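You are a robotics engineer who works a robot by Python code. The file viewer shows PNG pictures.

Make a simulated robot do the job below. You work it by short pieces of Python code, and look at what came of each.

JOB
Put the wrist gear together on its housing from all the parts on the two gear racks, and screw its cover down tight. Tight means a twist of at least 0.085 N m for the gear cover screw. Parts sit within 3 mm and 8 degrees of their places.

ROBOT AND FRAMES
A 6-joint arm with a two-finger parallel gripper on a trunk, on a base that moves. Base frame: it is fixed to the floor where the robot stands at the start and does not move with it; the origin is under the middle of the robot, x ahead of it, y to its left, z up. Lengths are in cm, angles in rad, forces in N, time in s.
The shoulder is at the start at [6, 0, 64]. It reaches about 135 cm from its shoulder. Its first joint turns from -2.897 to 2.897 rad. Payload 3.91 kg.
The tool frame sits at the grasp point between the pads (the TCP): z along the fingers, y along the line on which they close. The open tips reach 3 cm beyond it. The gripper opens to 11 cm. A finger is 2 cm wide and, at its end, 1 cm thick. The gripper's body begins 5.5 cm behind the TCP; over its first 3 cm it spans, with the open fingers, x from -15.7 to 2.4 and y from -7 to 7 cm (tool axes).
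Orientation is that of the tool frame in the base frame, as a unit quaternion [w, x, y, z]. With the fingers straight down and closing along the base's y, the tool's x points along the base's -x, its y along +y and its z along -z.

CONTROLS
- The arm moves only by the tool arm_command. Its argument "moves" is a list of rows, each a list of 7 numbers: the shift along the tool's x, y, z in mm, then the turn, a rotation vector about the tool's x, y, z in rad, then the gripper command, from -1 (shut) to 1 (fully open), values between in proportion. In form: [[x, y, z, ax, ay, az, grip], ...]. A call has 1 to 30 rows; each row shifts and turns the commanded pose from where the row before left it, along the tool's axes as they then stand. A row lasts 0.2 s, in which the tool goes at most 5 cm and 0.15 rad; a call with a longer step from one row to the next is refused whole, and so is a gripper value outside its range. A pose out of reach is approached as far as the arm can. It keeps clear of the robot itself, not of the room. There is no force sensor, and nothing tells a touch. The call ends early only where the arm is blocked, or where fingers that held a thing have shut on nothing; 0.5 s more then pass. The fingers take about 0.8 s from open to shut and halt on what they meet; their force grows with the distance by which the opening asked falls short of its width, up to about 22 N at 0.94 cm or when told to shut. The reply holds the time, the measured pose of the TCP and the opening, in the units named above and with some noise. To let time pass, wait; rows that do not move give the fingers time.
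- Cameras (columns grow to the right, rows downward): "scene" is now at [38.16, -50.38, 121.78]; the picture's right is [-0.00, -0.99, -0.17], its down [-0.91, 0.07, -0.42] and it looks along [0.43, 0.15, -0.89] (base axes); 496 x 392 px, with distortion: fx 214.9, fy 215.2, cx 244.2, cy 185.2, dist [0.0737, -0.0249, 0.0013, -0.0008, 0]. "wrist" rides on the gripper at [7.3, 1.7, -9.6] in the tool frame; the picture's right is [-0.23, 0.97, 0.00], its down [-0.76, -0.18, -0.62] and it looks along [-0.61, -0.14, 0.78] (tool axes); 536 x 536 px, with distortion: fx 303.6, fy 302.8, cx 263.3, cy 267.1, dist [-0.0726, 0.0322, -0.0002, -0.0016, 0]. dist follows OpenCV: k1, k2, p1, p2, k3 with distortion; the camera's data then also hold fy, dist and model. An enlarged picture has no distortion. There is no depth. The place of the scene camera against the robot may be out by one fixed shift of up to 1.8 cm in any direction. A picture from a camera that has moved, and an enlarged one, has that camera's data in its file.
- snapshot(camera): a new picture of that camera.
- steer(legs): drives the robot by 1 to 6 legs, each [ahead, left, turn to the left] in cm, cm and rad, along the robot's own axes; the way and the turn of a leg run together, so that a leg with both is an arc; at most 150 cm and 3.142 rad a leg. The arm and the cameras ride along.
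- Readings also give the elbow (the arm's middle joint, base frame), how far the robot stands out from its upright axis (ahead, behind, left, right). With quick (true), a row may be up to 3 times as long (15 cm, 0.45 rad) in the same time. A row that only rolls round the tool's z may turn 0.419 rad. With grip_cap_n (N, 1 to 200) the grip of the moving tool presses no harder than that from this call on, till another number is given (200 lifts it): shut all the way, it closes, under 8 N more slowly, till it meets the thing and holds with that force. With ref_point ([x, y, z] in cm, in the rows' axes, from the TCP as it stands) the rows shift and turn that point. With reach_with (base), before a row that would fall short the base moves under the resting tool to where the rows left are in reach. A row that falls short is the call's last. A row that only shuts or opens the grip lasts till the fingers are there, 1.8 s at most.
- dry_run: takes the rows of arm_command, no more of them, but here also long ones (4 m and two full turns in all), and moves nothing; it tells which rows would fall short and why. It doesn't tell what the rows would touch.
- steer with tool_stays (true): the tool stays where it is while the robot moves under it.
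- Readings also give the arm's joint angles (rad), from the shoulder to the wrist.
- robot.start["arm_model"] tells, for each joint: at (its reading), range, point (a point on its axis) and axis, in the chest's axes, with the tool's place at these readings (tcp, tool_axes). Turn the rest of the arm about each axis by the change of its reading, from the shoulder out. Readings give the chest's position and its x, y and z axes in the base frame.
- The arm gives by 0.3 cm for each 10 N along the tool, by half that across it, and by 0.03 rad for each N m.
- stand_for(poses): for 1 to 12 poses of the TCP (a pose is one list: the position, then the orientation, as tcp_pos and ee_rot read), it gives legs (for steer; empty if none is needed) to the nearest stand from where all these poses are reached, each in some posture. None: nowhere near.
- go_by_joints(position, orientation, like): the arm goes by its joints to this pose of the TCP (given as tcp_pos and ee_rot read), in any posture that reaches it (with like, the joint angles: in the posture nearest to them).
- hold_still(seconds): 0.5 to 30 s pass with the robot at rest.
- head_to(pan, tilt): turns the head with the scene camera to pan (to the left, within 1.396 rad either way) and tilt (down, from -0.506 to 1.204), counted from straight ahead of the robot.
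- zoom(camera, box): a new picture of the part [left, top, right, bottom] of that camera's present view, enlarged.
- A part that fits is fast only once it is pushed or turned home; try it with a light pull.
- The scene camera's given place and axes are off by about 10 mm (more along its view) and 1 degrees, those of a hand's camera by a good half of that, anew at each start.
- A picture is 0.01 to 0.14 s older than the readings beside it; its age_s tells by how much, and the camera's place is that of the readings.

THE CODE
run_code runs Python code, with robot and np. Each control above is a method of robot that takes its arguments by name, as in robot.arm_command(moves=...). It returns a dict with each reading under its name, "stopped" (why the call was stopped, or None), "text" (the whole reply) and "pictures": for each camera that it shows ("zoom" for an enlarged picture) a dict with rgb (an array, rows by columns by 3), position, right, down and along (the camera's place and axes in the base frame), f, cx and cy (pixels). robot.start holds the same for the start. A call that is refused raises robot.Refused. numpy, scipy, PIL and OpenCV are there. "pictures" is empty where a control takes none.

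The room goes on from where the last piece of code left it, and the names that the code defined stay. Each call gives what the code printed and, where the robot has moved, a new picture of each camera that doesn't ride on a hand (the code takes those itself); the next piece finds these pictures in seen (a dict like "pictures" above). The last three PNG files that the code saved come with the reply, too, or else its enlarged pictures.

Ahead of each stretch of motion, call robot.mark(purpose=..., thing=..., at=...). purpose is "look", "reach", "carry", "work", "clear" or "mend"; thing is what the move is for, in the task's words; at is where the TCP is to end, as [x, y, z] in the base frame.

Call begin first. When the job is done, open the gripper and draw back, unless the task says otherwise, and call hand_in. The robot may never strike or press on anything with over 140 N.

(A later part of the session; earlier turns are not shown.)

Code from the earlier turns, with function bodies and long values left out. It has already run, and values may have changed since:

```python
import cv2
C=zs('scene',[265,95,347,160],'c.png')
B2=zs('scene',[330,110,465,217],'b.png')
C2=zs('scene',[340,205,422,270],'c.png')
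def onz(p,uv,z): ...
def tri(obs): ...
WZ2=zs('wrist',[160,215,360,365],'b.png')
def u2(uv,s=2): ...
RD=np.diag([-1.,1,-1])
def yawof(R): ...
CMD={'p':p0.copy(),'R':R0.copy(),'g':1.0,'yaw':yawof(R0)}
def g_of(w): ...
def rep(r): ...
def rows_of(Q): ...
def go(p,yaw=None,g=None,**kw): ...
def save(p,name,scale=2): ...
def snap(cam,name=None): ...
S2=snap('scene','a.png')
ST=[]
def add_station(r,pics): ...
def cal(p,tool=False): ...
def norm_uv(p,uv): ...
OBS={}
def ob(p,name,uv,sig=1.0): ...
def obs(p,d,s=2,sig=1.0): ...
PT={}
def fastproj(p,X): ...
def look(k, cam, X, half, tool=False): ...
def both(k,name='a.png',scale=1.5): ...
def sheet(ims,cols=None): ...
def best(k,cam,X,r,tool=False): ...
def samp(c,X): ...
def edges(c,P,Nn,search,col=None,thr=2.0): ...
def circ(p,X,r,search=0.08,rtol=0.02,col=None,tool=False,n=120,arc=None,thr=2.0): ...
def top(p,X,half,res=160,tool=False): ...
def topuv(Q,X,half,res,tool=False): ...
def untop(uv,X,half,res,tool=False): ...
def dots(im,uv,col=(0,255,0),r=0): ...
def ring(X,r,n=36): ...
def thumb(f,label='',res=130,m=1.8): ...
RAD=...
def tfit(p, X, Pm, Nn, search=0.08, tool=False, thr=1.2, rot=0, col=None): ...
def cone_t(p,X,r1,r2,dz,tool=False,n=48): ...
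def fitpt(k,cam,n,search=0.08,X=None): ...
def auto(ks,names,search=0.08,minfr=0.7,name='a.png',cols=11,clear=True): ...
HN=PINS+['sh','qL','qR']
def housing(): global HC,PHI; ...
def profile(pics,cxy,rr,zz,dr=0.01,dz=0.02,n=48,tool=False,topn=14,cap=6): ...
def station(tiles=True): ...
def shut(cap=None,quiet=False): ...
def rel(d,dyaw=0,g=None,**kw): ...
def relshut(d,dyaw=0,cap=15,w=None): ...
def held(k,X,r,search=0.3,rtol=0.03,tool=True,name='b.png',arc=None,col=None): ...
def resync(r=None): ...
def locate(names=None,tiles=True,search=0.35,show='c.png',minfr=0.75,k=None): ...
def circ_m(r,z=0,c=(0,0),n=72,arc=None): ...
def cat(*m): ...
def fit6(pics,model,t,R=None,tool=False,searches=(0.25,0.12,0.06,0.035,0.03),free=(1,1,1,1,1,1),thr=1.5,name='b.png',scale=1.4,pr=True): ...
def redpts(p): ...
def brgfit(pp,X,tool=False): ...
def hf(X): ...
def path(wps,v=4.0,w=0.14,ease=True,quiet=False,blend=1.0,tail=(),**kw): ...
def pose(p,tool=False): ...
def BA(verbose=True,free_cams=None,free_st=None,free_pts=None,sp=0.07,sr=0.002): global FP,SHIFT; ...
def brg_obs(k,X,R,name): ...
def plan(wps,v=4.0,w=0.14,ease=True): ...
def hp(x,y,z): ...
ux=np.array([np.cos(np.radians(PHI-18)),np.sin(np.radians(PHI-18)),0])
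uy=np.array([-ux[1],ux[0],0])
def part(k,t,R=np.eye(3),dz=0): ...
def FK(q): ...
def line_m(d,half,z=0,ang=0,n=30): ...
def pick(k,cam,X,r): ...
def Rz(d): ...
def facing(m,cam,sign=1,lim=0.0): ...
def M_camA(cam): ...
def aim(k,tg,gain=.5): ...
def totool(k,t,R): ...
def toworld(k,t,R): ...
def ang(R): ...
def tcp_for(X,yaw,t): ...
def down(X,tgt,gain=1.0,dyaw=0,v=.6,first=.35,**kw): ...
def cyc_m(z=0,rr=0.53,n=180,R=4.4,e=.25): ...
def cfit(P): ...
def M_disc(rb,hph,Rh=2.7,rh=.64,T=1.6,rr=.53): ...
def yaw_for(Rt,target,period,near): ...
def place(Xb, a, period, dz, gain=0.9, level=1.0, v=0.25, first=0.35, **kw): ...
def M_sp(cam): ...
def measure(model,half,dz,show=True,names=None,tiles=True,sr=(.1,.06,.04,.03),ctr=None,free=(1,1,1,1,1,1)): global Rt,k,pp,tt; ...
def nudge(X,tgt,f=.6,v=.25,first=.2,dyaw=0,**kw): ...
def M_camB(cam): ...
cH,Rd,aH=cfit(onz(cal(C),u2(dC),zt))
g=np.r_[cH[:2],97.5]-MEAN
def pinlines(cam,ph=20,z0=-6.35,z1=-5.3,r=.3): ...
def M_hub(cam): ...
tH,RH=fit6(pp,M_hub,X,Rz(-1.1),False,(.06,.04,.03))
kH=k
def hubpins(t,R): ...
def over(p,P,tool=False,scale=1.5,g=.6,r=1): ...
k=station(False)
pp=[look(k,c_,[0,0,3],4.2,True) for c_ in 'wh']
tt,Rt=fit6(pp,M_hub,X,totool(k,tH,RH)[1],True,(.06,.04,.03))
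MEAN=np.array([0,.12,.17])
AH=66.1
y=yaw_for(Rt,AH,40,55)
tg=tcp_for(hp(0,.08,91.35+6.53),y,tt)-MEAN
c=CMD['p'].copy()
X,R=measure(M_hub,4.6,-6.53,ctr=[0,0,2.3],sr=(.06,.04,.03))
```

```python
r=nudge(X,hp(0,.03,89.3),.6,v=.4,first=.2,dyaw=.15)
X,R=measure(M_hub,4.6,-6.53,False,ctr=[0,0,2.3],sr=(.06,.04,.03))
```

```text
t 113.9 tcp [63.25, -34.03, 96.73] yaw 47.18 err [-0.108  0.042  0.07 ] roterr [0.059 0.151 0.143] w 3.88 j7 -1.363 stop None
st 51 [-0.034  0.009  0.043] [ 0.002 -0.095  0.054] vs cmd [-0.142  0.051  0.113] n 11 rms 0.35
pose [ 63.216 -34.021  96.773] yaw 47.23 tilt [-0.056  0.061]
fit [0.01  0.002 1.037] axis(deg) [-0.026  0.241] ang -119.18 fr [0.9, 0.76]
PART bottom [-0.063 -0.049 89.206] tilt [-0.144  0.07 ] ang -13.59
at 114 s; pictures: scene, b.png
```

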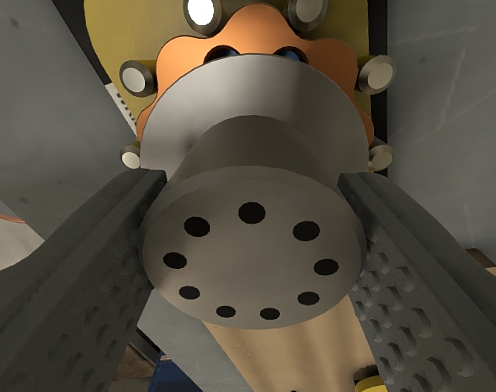

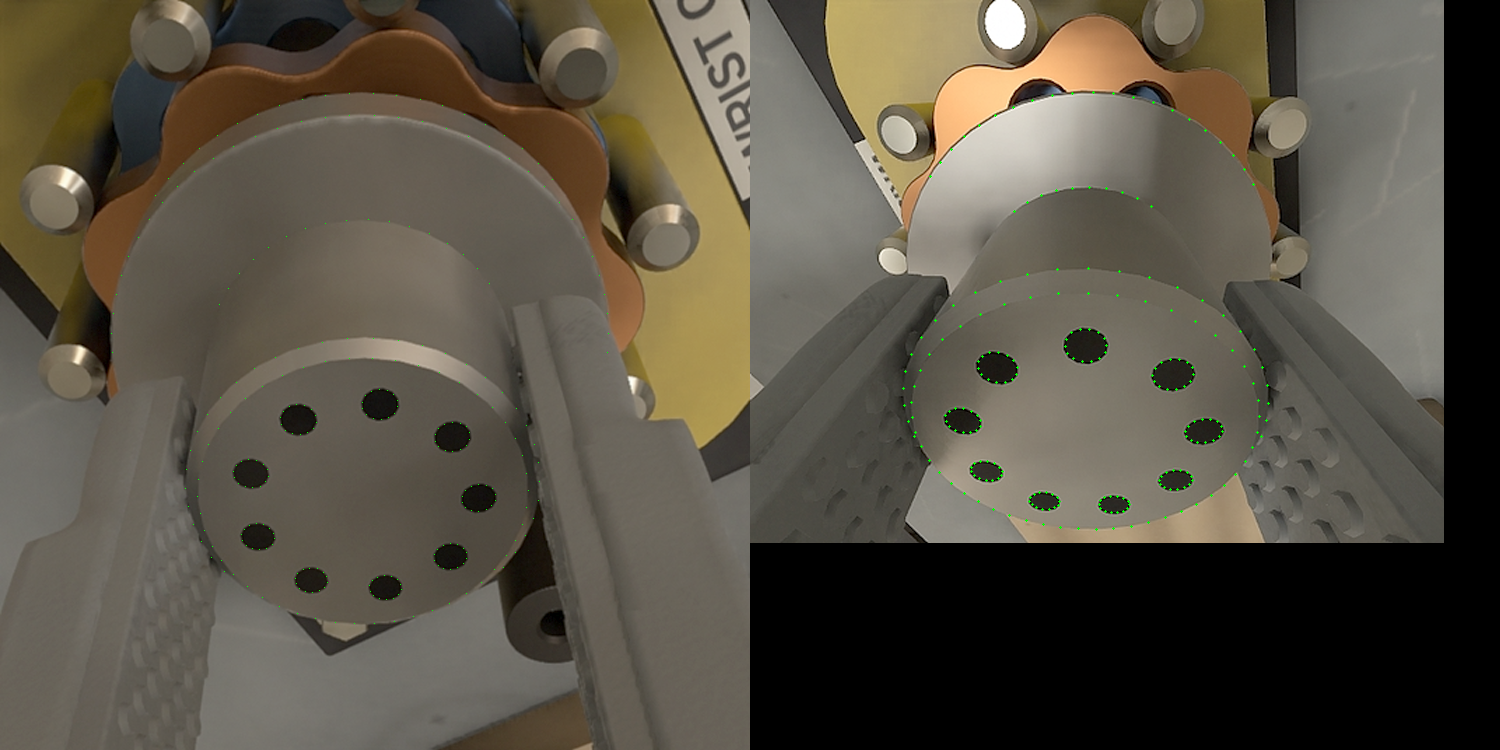

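```python
robot.mark(purpose='work',thing='output hub',at=[63.3,-34.0,95.85])
r=nudge(X,hp(0,0,88.2),.55,v=.2,first=.1,dyaw=-.1)
X,R=measure(M_hub,4.6,-6.53,False,ctr=[0,0,2.3],sr=(.08,.04,.03))
```

```text
t 115.5 tcp [63.36, -33.94, 95.84] yaw 47.18 err [-0.04   0.121  0.186] roterr [-0.137  0.315  0.243] w 3.88 j7 -1.358 stop None
st 52 [-0.008 -0.036  0.058] [ 0.063 -0.049  0.029] vs cmd [-0.048  0.085  0.244] n 10 rms 0.33
pose [ 63.352 -33.976  95.898] yaw 47.21 tilt [-0.267 -0.074]
fit [0.008 0.003 1.038] axis(deg) [-0.108  0.193] ang -119.24 fr [0.9, 0.77]
PART bottom [ 0.017  0.014 88.331] tilt [0.067 0.34 ] ang -13.55
at 116 s; pictures: scene, b.png
```

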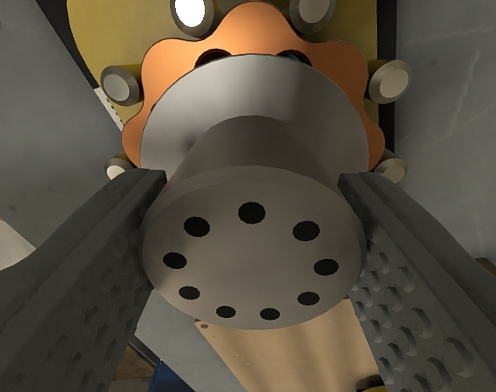

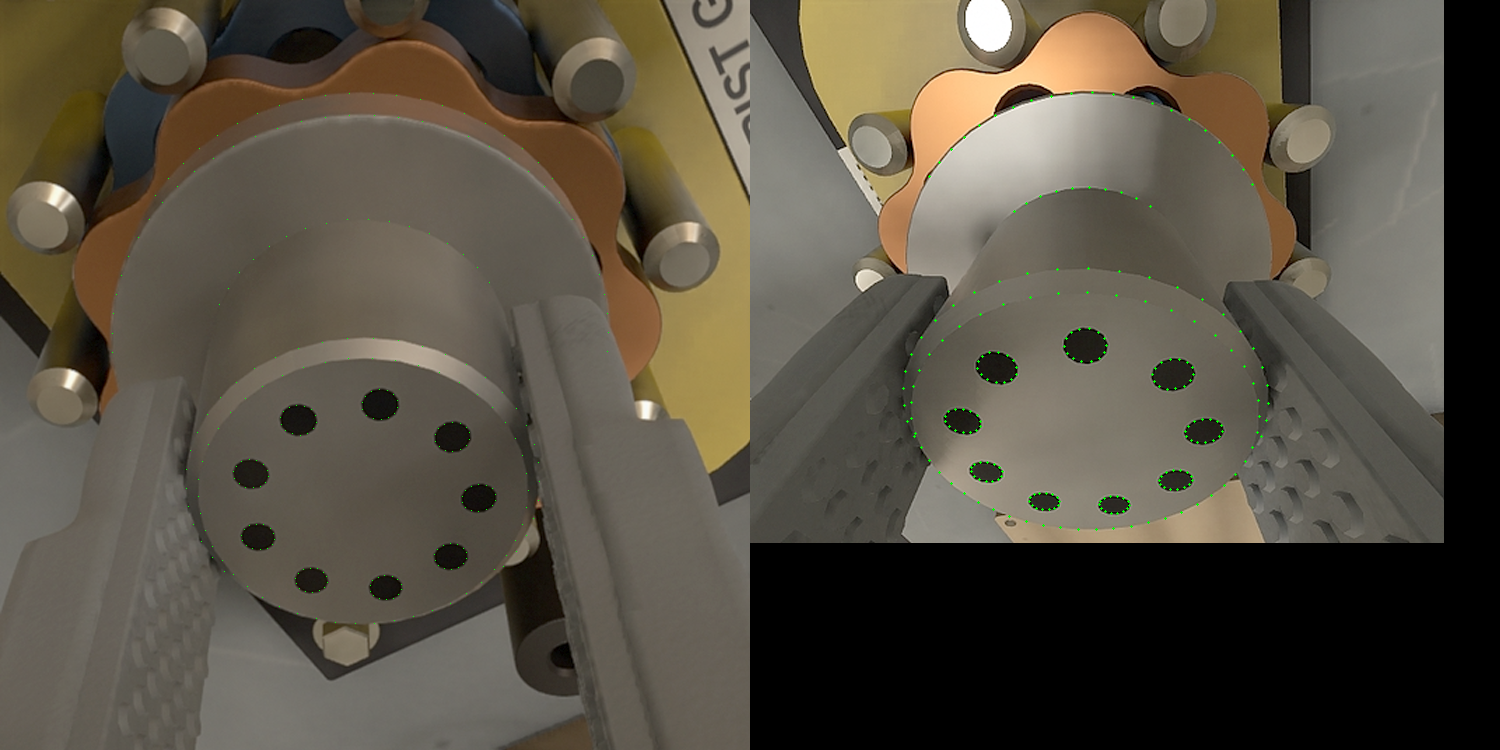

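```python
robot.mark(purpose='clear',thing='output hub',at=[63.35,-34.0,96])
r=rel([0,0,.03],0,g_of(5.2),tail=(None,))
X,R=measure(M_hub,4.6,-6.53,False,ctr=[0,0,2.3],sr=(.12,.08,.04,.03));tHub,RHub=toworld(k,tt,Rt)
cC=(PT['ch1']+PT['ch2'])/2;aC=np.degrees(np.arctan2(*(PT['ch1']-PT['ch2'])[1::-1]));print(cC,aC)
cp=[B2,best(1,'w',cC,3),best(2,'w',cC,3),best(0,'w',cC,3)]
print(profile([p for p in cp if p],cC,(1.8,3.1),(86.5,91),topn=10))
print(profile([B2,best(kH,'w',PT['ch1'],.6),best(1,'w',PT['ch1'],.6)],PT['ch1'],(.2,.6),(87.3,89),topn=5))
print('edge',[np.round(Rz(aC).T@(q-cC),2) for q in onz(cal(B2),u2([(400,537),(500,147),(108,265),(912,420)]),cC[2])])
sc=[tri([(cal(C2),u2(a)),(cal(WZ2),u2(b)),(cal(S2),u2(c))] if c else [(cal(C2),u2(a)),(cal(WZ2),u2(b))]) for a,b,c in (((266,260),(393,426),None),((774,430),(223,402),None))];print(sc)
```

```text
t 116.4 tcp [63.35, -33.93, 95.85] yaw 47.13 err [-0.05   0.131  0.166] roterr [-0.21  -0.091  0.197] w 5.19 j7 -1.354 stop None
st 53 [ 0.089  0.043 -0.079] [ 0.017 -0.029 -0.078] vs cmd [0.038 0.175 0.087] n 11 rms 0.34
pose [ 63.439 -33.887  95.771] yaw 47.06 tilt [ 0.12  -0.193]
fit [ 0.068 -0.006  1.106] axis(deg) [-0.961 -0.207] ang -119.37 fr [0.49, 0.29]
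PART bottom [ 0.028  0.001 88.136] tilt [0.323 0.967] ang -13.58
[ 55.179 -69.785  88.575] 66.1773714060508
[(89.98, 2.11, 0.39), (89.92, 2.68, 0.5), (89.88, 2.03, 0.55), (88.72, 1.84, 0.2), (88.64, 1.84, 0.19), (88.56, 2.68, 0.26), (88.48, 2.01, 0.21), (88.38, 2.1, 0.19), (87.84, 2.04, 0.25), (87.76, 2.12, 0.19)]
[(88.6, 0.24, 0.29), (88.58, 0.43, 0.36), (88.52, 0.38, 0.4), (88.46, 0.33, 0.54), (88.36, 0.28, 0.27)]
edge [array([0.72, 5.3 , 0.  ]), array([ 0.48, -5.14,  0.  ]), array([7.77, 0.44, 0.  ]), array([-7.81, -0.43,  0.  ])]
[(array([ 44.583, -62.96 ,  87.654]), [0.00199271900567104, 0.001992719005661144]), (array([ 42.335, -67.96 ,  87.757]), [0.020586362282902084, 0.020586362282892904])]
at 116 s; pictures: scene, b.png
```

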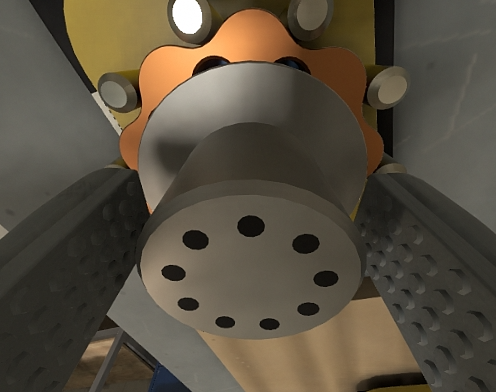

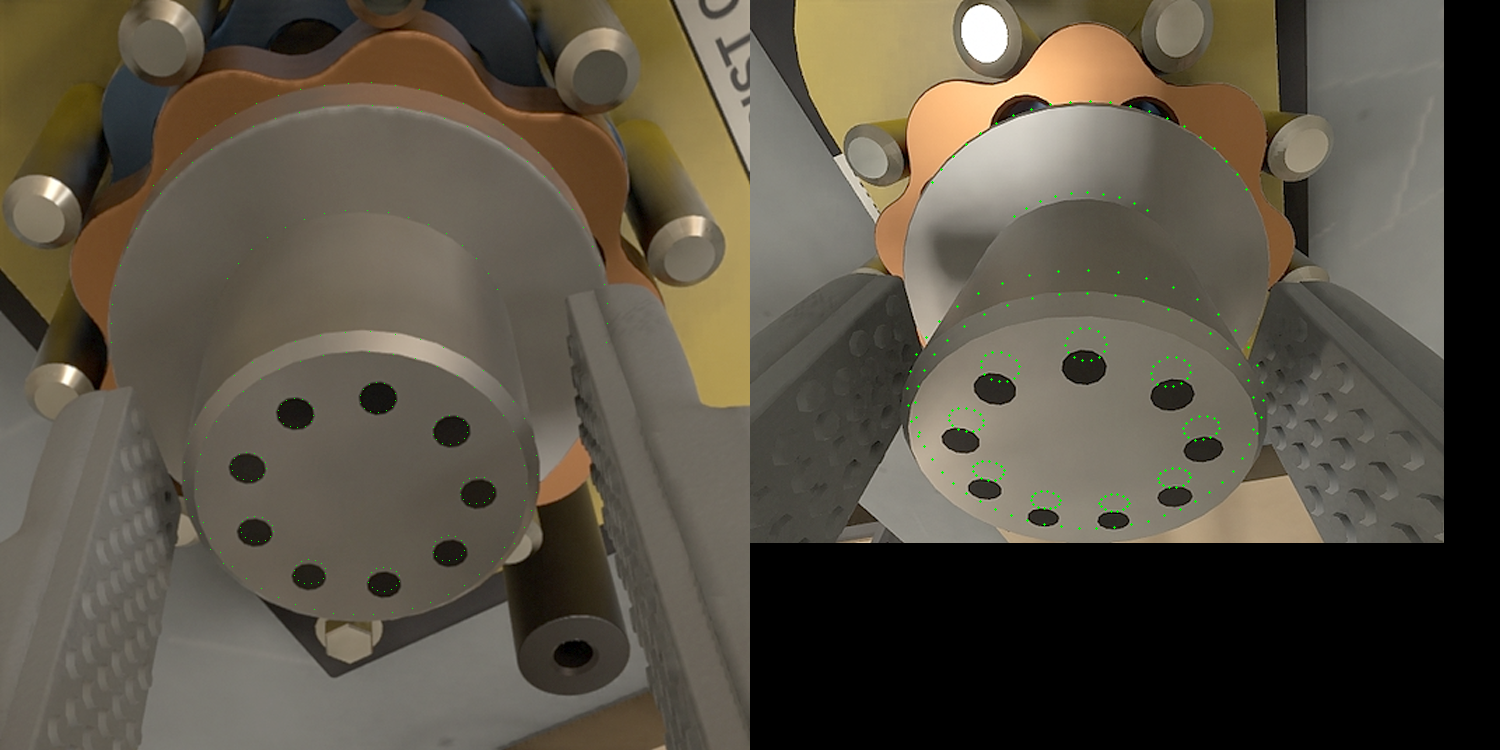

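```python
tHub,RHub=fit6(pp,M_hub,hp(0,0,94.83),Rz(66.3),False,(.08,.04,.03));print(hf(tHub))
BW={'b1':hp(-5.7,-8.7,85.65),'b2':hp(5.7,-8.7,85.65),'b3':hp(5.7,8.7,85.65),'b4':hp(-5.7,8.7,85.65)}
good=[i for i in range(len(ST)) if sum(1 for q in OBS if q[0]==i and q[2] in HN)>=8];print(good)
for n,X in BW.items():
    for it in range(2):
        fs=[circ(best(i,c,X,.9),X,.75,.2 if it==0 else .06,.06 if it==0 else .03) for i in (0,1,5,9,16,20,28,31,36,47,50) for c in 'wh' if best(i,c,X,.9) is not None]
        fs=[f for f in fs if f and f['fr']>.8]
        if len(fs)<2: break
        X,e=tri([(cal(f['p']),f['uv']) for f in fs])
    print(n,hf(X),np.round(e,3),[(f['p']['st'],round(float(f['r']),3)) for f in fs]);BW[n]=X
    if n=='b1': save(sheet([thumb(f,'',200) for f in fs],6),'a.png',1)
```

```text
fit [ 63.322 -33.999  94.85 ] axis(deg) [-0.048  0.123] ang 66.25 fr [0.93, 0.77]
[ 0.016  0.03  94.85 ]
[0, 1, 5, 9, 10, 11, 12, 13, 16, 17, 18, 19, 20, 25, 26, 27, 28, 31, 32, 33, 36, 37, 38, 39, 44, 45, 46, 47, 50, 51, 52, 53]
b1 [-5.703 -8.697 85.849] [0.003 0.003 0.005 0.001] [(0, 0.746), (1, 0.742), (1, 0.735), (5, 0.747)]
b2 [ 5.707 -8.7   85.84 ] [0.007 0.004 0.007 0.013 0.004 0.005 0.006 0.003 0.009] [(0, 0.747), (1, 0.738), (9, 0.741), (16, 0.741), (20, 0.74), (28, 0.742), (36, 0.74), (47, 0.743), (50, 0.743)]
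b3 [ 5.711  8.711 85.831] [0.009 0.009] [(1, 0.749)]
b4 [-5.703  8.683 85.871] [0.004 0.004] [(0, 0.747), (50, 0.748)]
at 116 s; pictures: b.png, a.png
```

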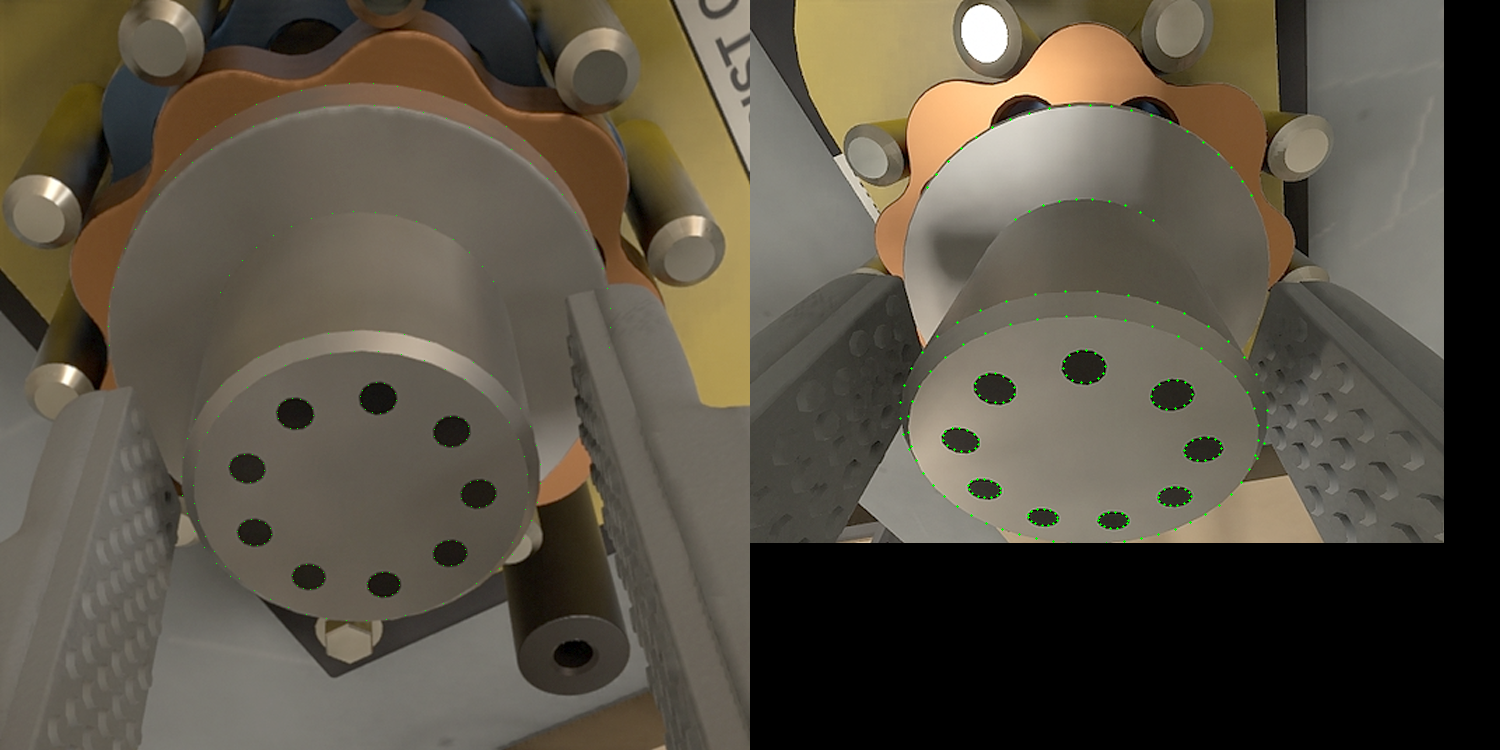

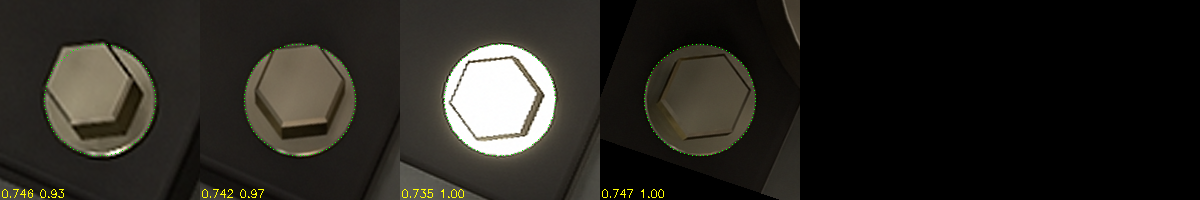

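```python
for n,(a,b) in dict(b1=(-1,-1),b2=(1,-1),b3=(1,1),b4=(-1,1)).items(): PT[n]=hp(5.704*a,8.7*b,85.845);RAD[n]=.742
BN=['b1','b2','b3','b4']
robot.mark(purpose='reach',thing='cover',at=[55.18,-69.79,91.8])
c=CMD['p'].copy();g=np.r_[cC[:2],94.6]-MEAN
r=path([(c+[0,0,1.5],None,None),(c+[0,0,3],None,None),(c+[-.4,-1.8,3.9],None,None),(g+[.4,1.8,2.8],aC,g_of(7.0)),(g+[0,0,1.3],aC,None),(g,aC,None)],v=3.2)
k=station();both(k)
def rrect_m(a,b,rc,z,n=24):
    m=[line_m(a,b-rc,z,0,n//2),line_m(a,b-rc,z,180,n//2),line_m(b,a-rc,z,90,n),line_m(b,a-rc,z,270,n)];return cat(*m)
def M_cov(cam):
    return cat(circ_m(2.68,0,n=60),circ_m(2.11,0,n=60),circ_m(2.03,-.08,n=60),facing(circ_m(2.7,-1.39,n=60),cam,1,.1),*[circ_m(r_,z_,(s*6.4,0),30) for s in(-1,1) for r_,z_ in((.428,-1.39),(.33,-1.49))],rrect_m(7.79,5.19,2.8,-1.4))
X=np.r_[cC[:2],89.96]
pp=[look(k,c_,X,3.3) for c_ in 'wh']+[look(k,'w',PT['ch2'],2.2),look(k,'w',cC,8)]
X=held(k,X,2.68,.3,.02,False,None);tV,RV=fit6(pp,M_cov,X,Rz(aC),False,(.08,.05,.03));print(totool(k,tV,RV)[0])
```

```text
t 119.9 tcp [55.36, -69.84, 94.6] yaw 66.49 err [0.181 0.065 0.17 ] roterr [0.096 0.063 0.313] w 6.89 j7 -2.117 stop None
centre [ 55.245 -69.843  89.969] miss 0.011 r [2.683, 2.682] fr [0.9, 0.82]
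fit [ 55.248 -69.847  89.989] axis(deg) [0.034 0.142] ang 66.19 fr [0.4, 0.45, 0.16, 0.84]
[0.056 0.092 4.611]
at 120 s; pictures: scene, a.png, b.png
```

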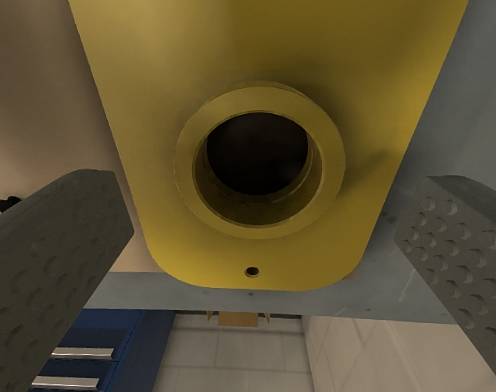

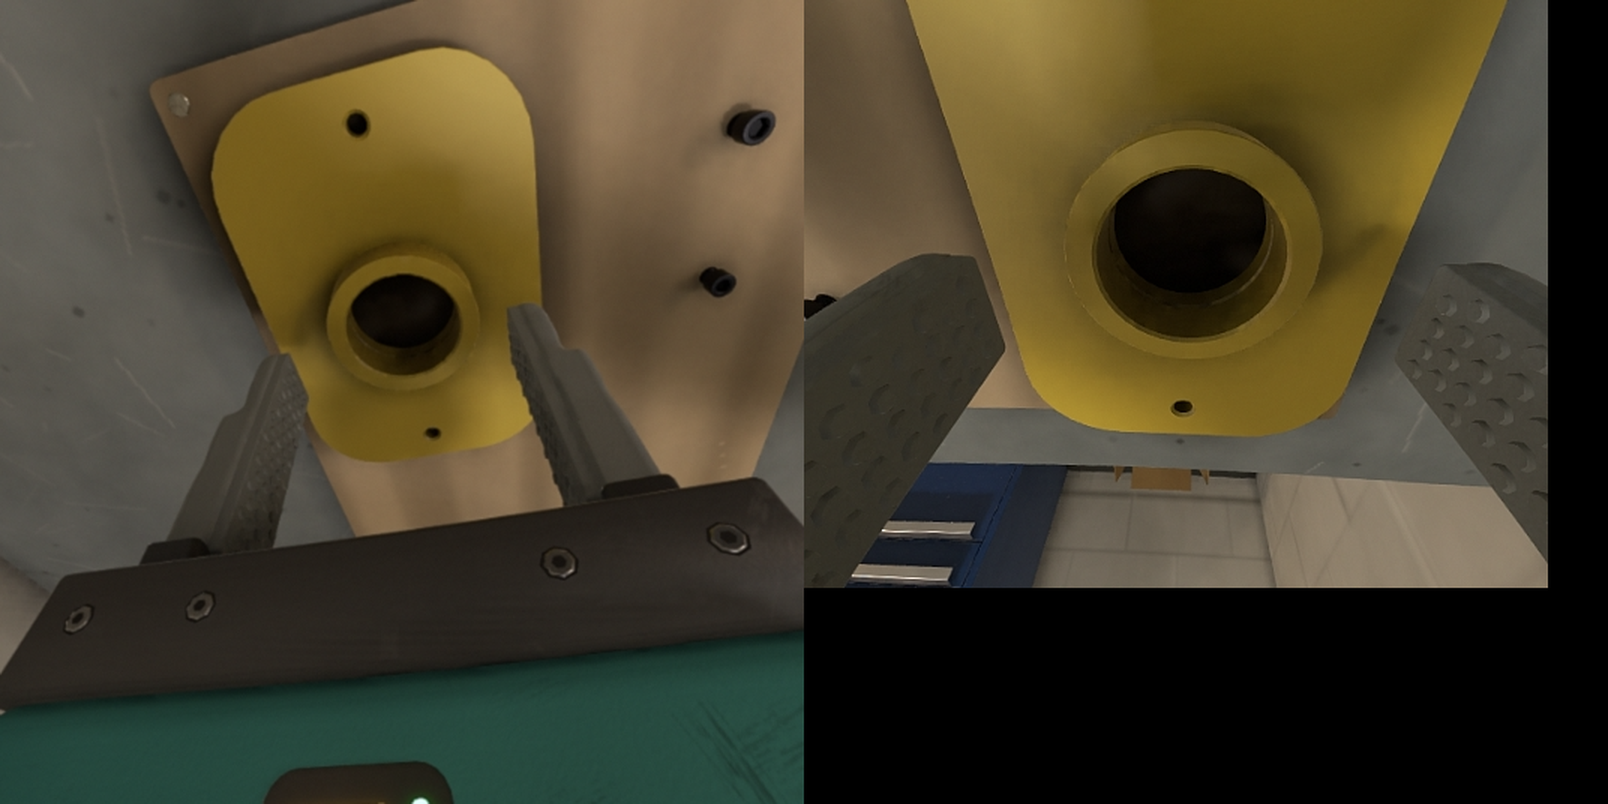

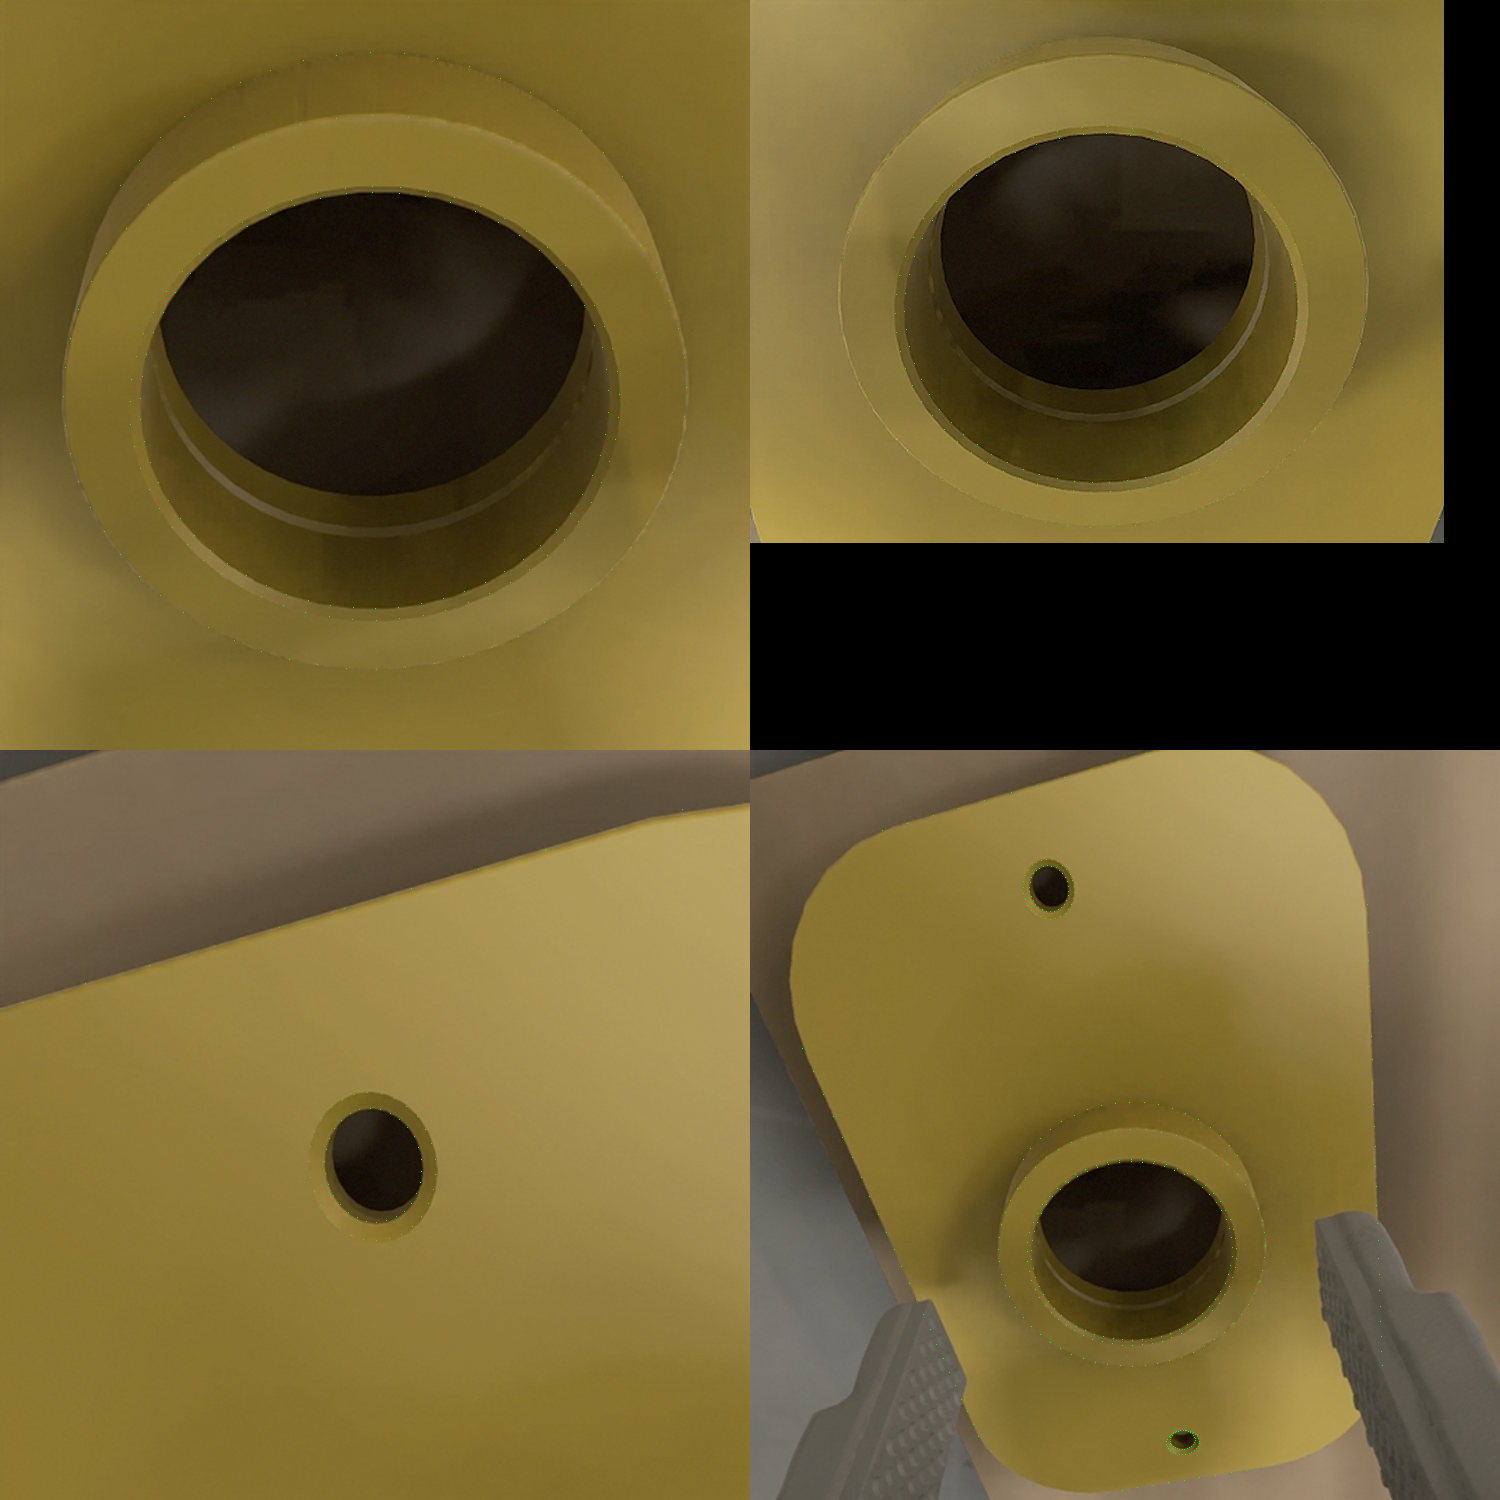

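```python
kV=k;SCR=[s_[0] for s_ in sc];scp=[look(k,'w',s_,1.2) for s_ in SCR];save(sheet([over(p,[[0,0,0]]) for p in scp]),'a.png',1)
tg=aim(k,tV+[0,0,1.8],.7)
r=path([(tg+[0,0,1.5],66.0,g_of(6.4)),(tg,None,None)],v=1.0,tail=(None,-1))
k=station(False)
def covpics(k): return [look(k,c_,[0,0,1.8],3.3,True) for c_ in 'wh']+[look(k,'w',[6.4,0,3.2],2.2,True),look(k,'w',[0,0,3.2],8,True)]
pp=covpics(k);X=held(k,[0,0,1.8],2.68,.3,.02,True,None);tt,Rt=fit6(pp,M_cov,X,RD,True,(.08,.05,.03),scale=1)
```

```text
t 122.2 tcp [55.17, -69.82, 91.71] yaw 66.01 err [0.049 0.108 0.091] roterr [ 0.029 -0.254  0.014] w 5.35 j7 -2.112 stop None
centre [-0.059  0.006  1.826] miss 0.002 r [2.679, 2.686] fr [0.82, 0.95]
fit [-0.064 -0.007  1.815] axis(deg) [-0.223 -0.307] ang 179.77 fr [0.35, 0.45, 0.16, 0.85]
at 122 s; pictures: scene, a.png, b.png
```

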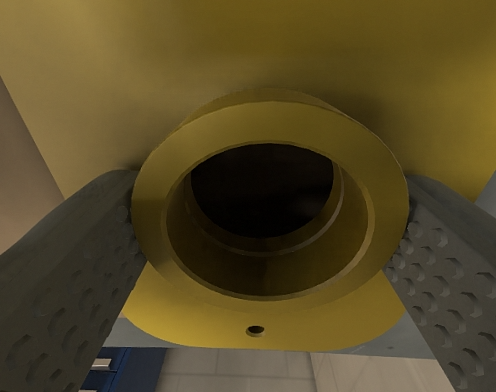

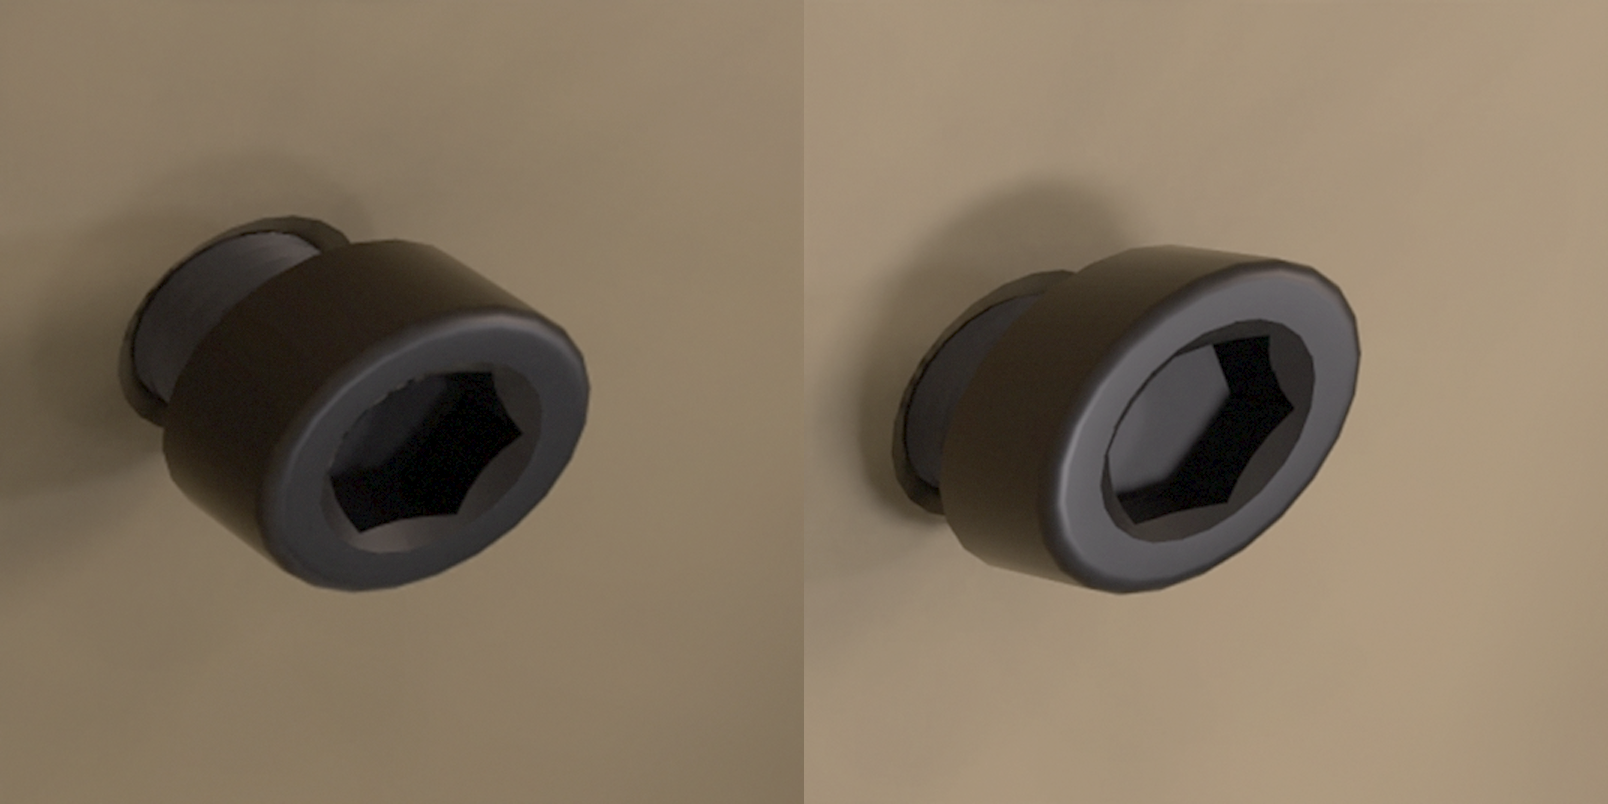

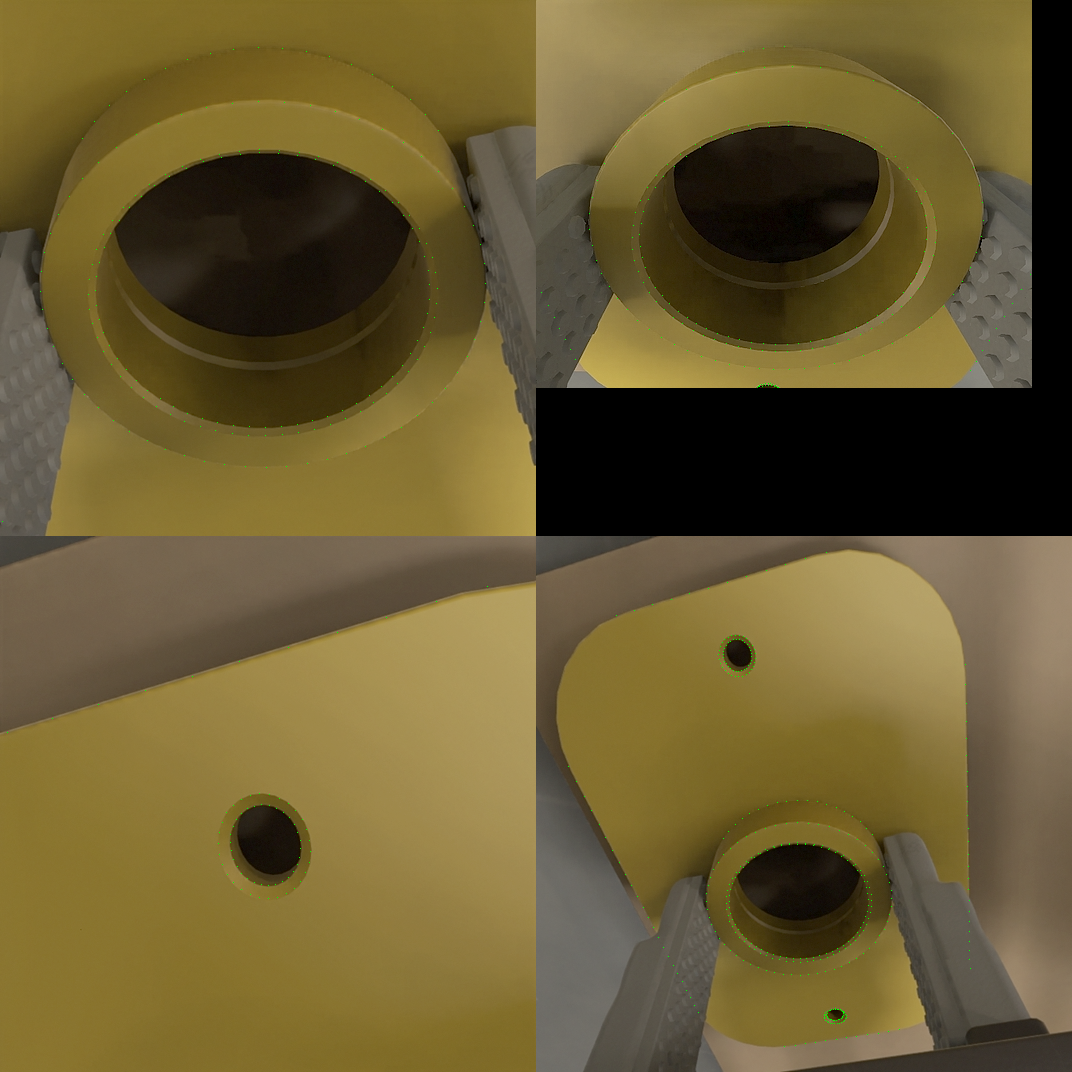

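```python
AQ=np.degrees(np.arctan2(*(PT['qL']-PT['qR'])[1::-1]));y=yaw_for(Rt,AQ,180,66);print(AQ,y)
MEAN=np.array([-.03,.11,.16])
tg=tcp_for(hp(0,.01,95.2+2.2),y,tt)-MEAN
robot.mark(purpose='carry',thing='cover',at=(tg-[0,0,3.3]).tolist())
c=CMD['p'].copy()
r=path([(c+[0,0,2.5],None,None),(c+[.5,2,6],None,None),(c+[2.2,9,8.4],None,None),(np.r_[tg[:2]+[-.4,-1.6],100.3],y,None),(np.r_[tg[:2],99.9],y,None),(tg,y,None)],v=2.4)
def mcover(show=True):
    global k,tt,Rt,pp
    k=locate(BN+['qR'],show='c.png',minfr=.72)
    if show: both(k)
    pp=covpics(k);tt,Rt=fit6(pp,M_cov,tt,Rt,True,(.08,.05,.03),scale=1)
    t,R=toworld(k,tt,Rt);X=t-R[:,2]*2.2;print('PART bottom',hf(X),'tilt',np.degrees([R[:,2]@ux,R[:,2]@uy]),'ang %.2f'%ang(R));return X,R
X,R=mcover()
```

```text
66.20712900071035 65.97815978466906
t 126.6 tcp [63.21, -34.08, 99.34] yaw 65.92 err [-0.087  0.096  0.285] roterr [ 0.029 -0.255 -0.06 ] w 5.35 j7 -1.691 stop None
st 56 [-0.001 -0.061  0.009] [-0.04  -0.    -0.005] vs cmd [-0.088  0.036  0.294] n 1 rms 0.05
pose [ 63.209 -34.141  99.349] yaw 65.91 tilt [ 0.255 -0.011]
fit [-0.062 -0.009  1.816] axis(deg) [-0.238 -0.341] ang 179.78 fr [0.34, 0.44, 0.16, 0.83]
PART bottom [-0.018 -0.085 95.333] tilt [0.105 0.143] ang 66.13
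at 127 s; pictures: scene, c.png, a.png, b.png
```

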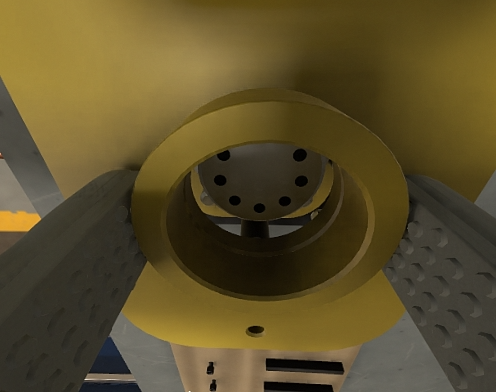

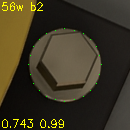

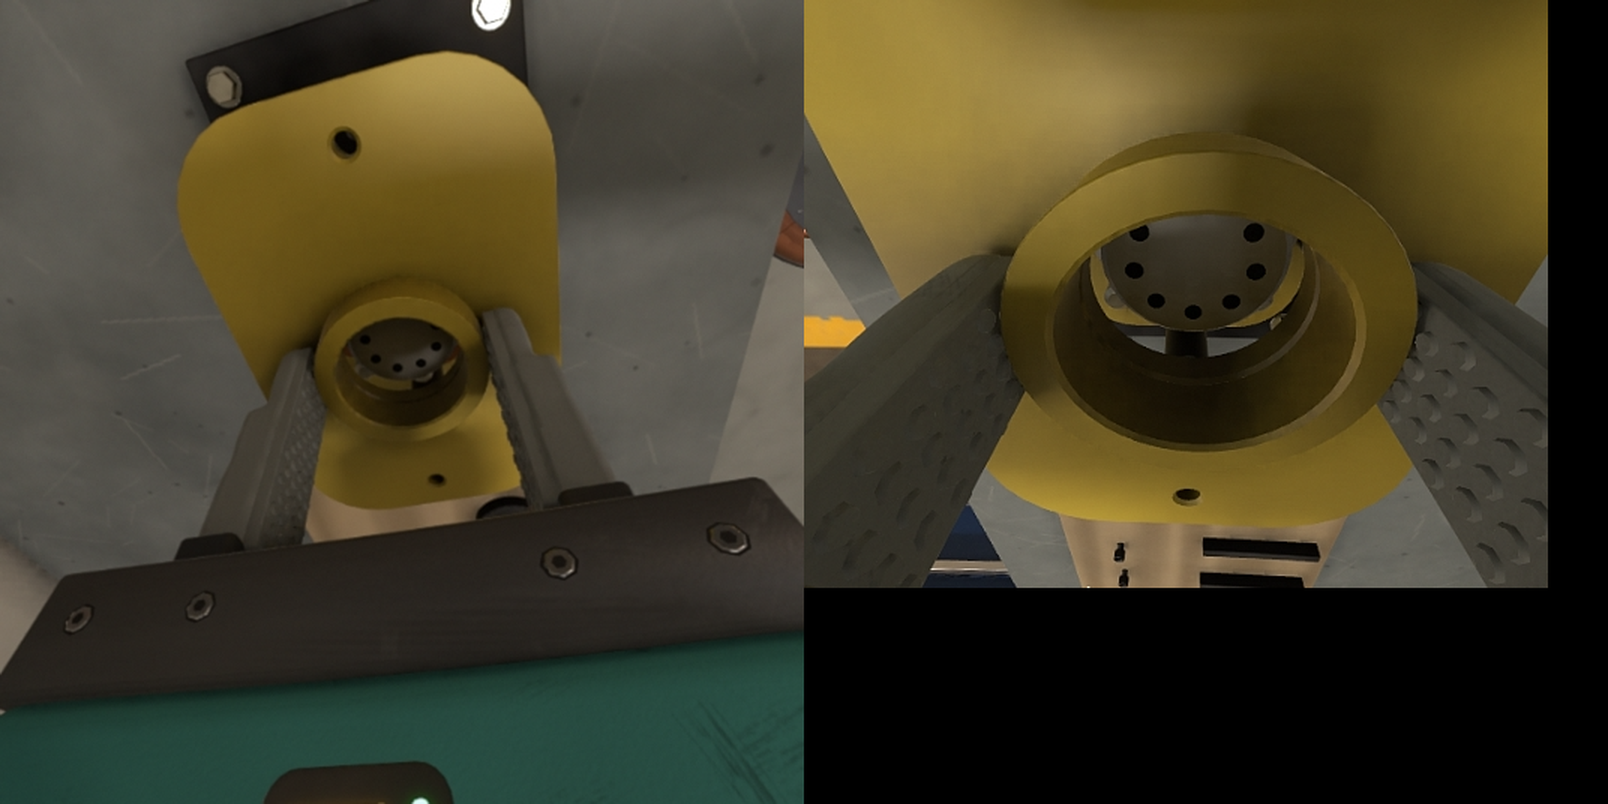

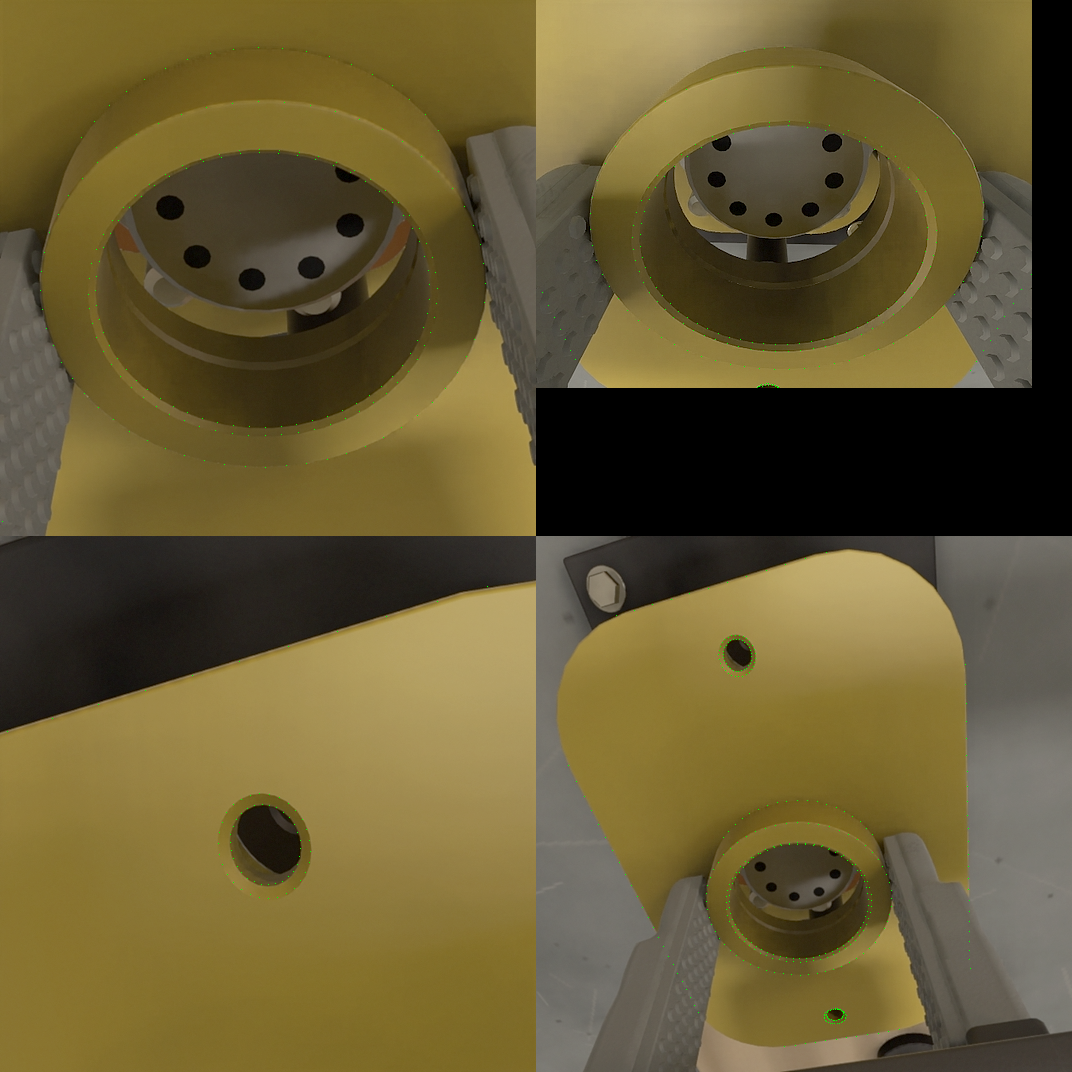

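```python
DN=[]
for i in range(9):
    n='d%d'%i;PT[n]=tHub+RHub@(Rz(20+40*i)[:,0]*1.3);RAD[n]=.19;DN.append(n)
def mcover(show=True,new=True):
    global k,tt,Rt,pp
    if new:
        k=station();look(k,'w',PT['b1'],1.5);pp=covpics(k)
    locate(BN+DN,show='c.png',minfr=.72,k=k,search=.25)
    if show: both(k)
    tt,Rt=fit6(pp,M_cov,tt,Rt,True,(.08,.05,.03),scale=1)
    t,R=toworld(k,tt,Rt);X=t-R[:,2]*2.2;print('PART bottom',hf(X),'tilt',np.degrees([R[:,2]@ux,R[:,2]@uy]),'ang %.2f'%ang(R));return X,R
X,R=mcover(False,False)
if np.linalg.norm(hf(X)[:2])<.2:
    r=nudge(X,hp(.01,.02,94.3),.7,v=.22,first=.2)
    X,R=mcover(False)
```

```text
st 56 [ 0.018 -0.065 -0.023] [-0.039 -0.014 -0.078] vs cmd [-0.069  0.031  0.262] n 13 rms 0.25
pose [ 63.228 -34.145  99.317] yaw 65.84 tilt [ 0.269 -0.01 ]
fit [-0.062 -0.009  1.816] axis(deg) [-0.237 -0.348] ang 179.78 fr [0.34, 0.45, 0.15, 0.83]
PART bottom [ 0.002 -0.082 95.301] tilt [0.099 0.136] ang 66.06
t 128.2 tcp [63.44, -34.02, 98.26] yaw 65.92 err [0.109 0.093 0.207] roterr [ 0.062 -0.096 -0.06 ] w 5.35 j7 -1.686 stop None
st 57 [-0.123  0.014  0.014] [-0.063  0.094  0.07 ] vs cmd [-0.014  0.107  0.221] n 17 rms 0.50
pose [ 63.317 -34.006  98.274] yaw 65.99 tilt [ 0.002 -0.001]
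fit [-0.065 -0.009  1.819] axis(deg) [-0.285 -0.364] ang 179.78 fr [0.33, 0.45, 0.15, 0.8]
PART bottom [ 0.01   0.075 94.255] tilt [0.363 0.284] ang 66.21
at 128 s; pictures: scene, c.png, b.png
```

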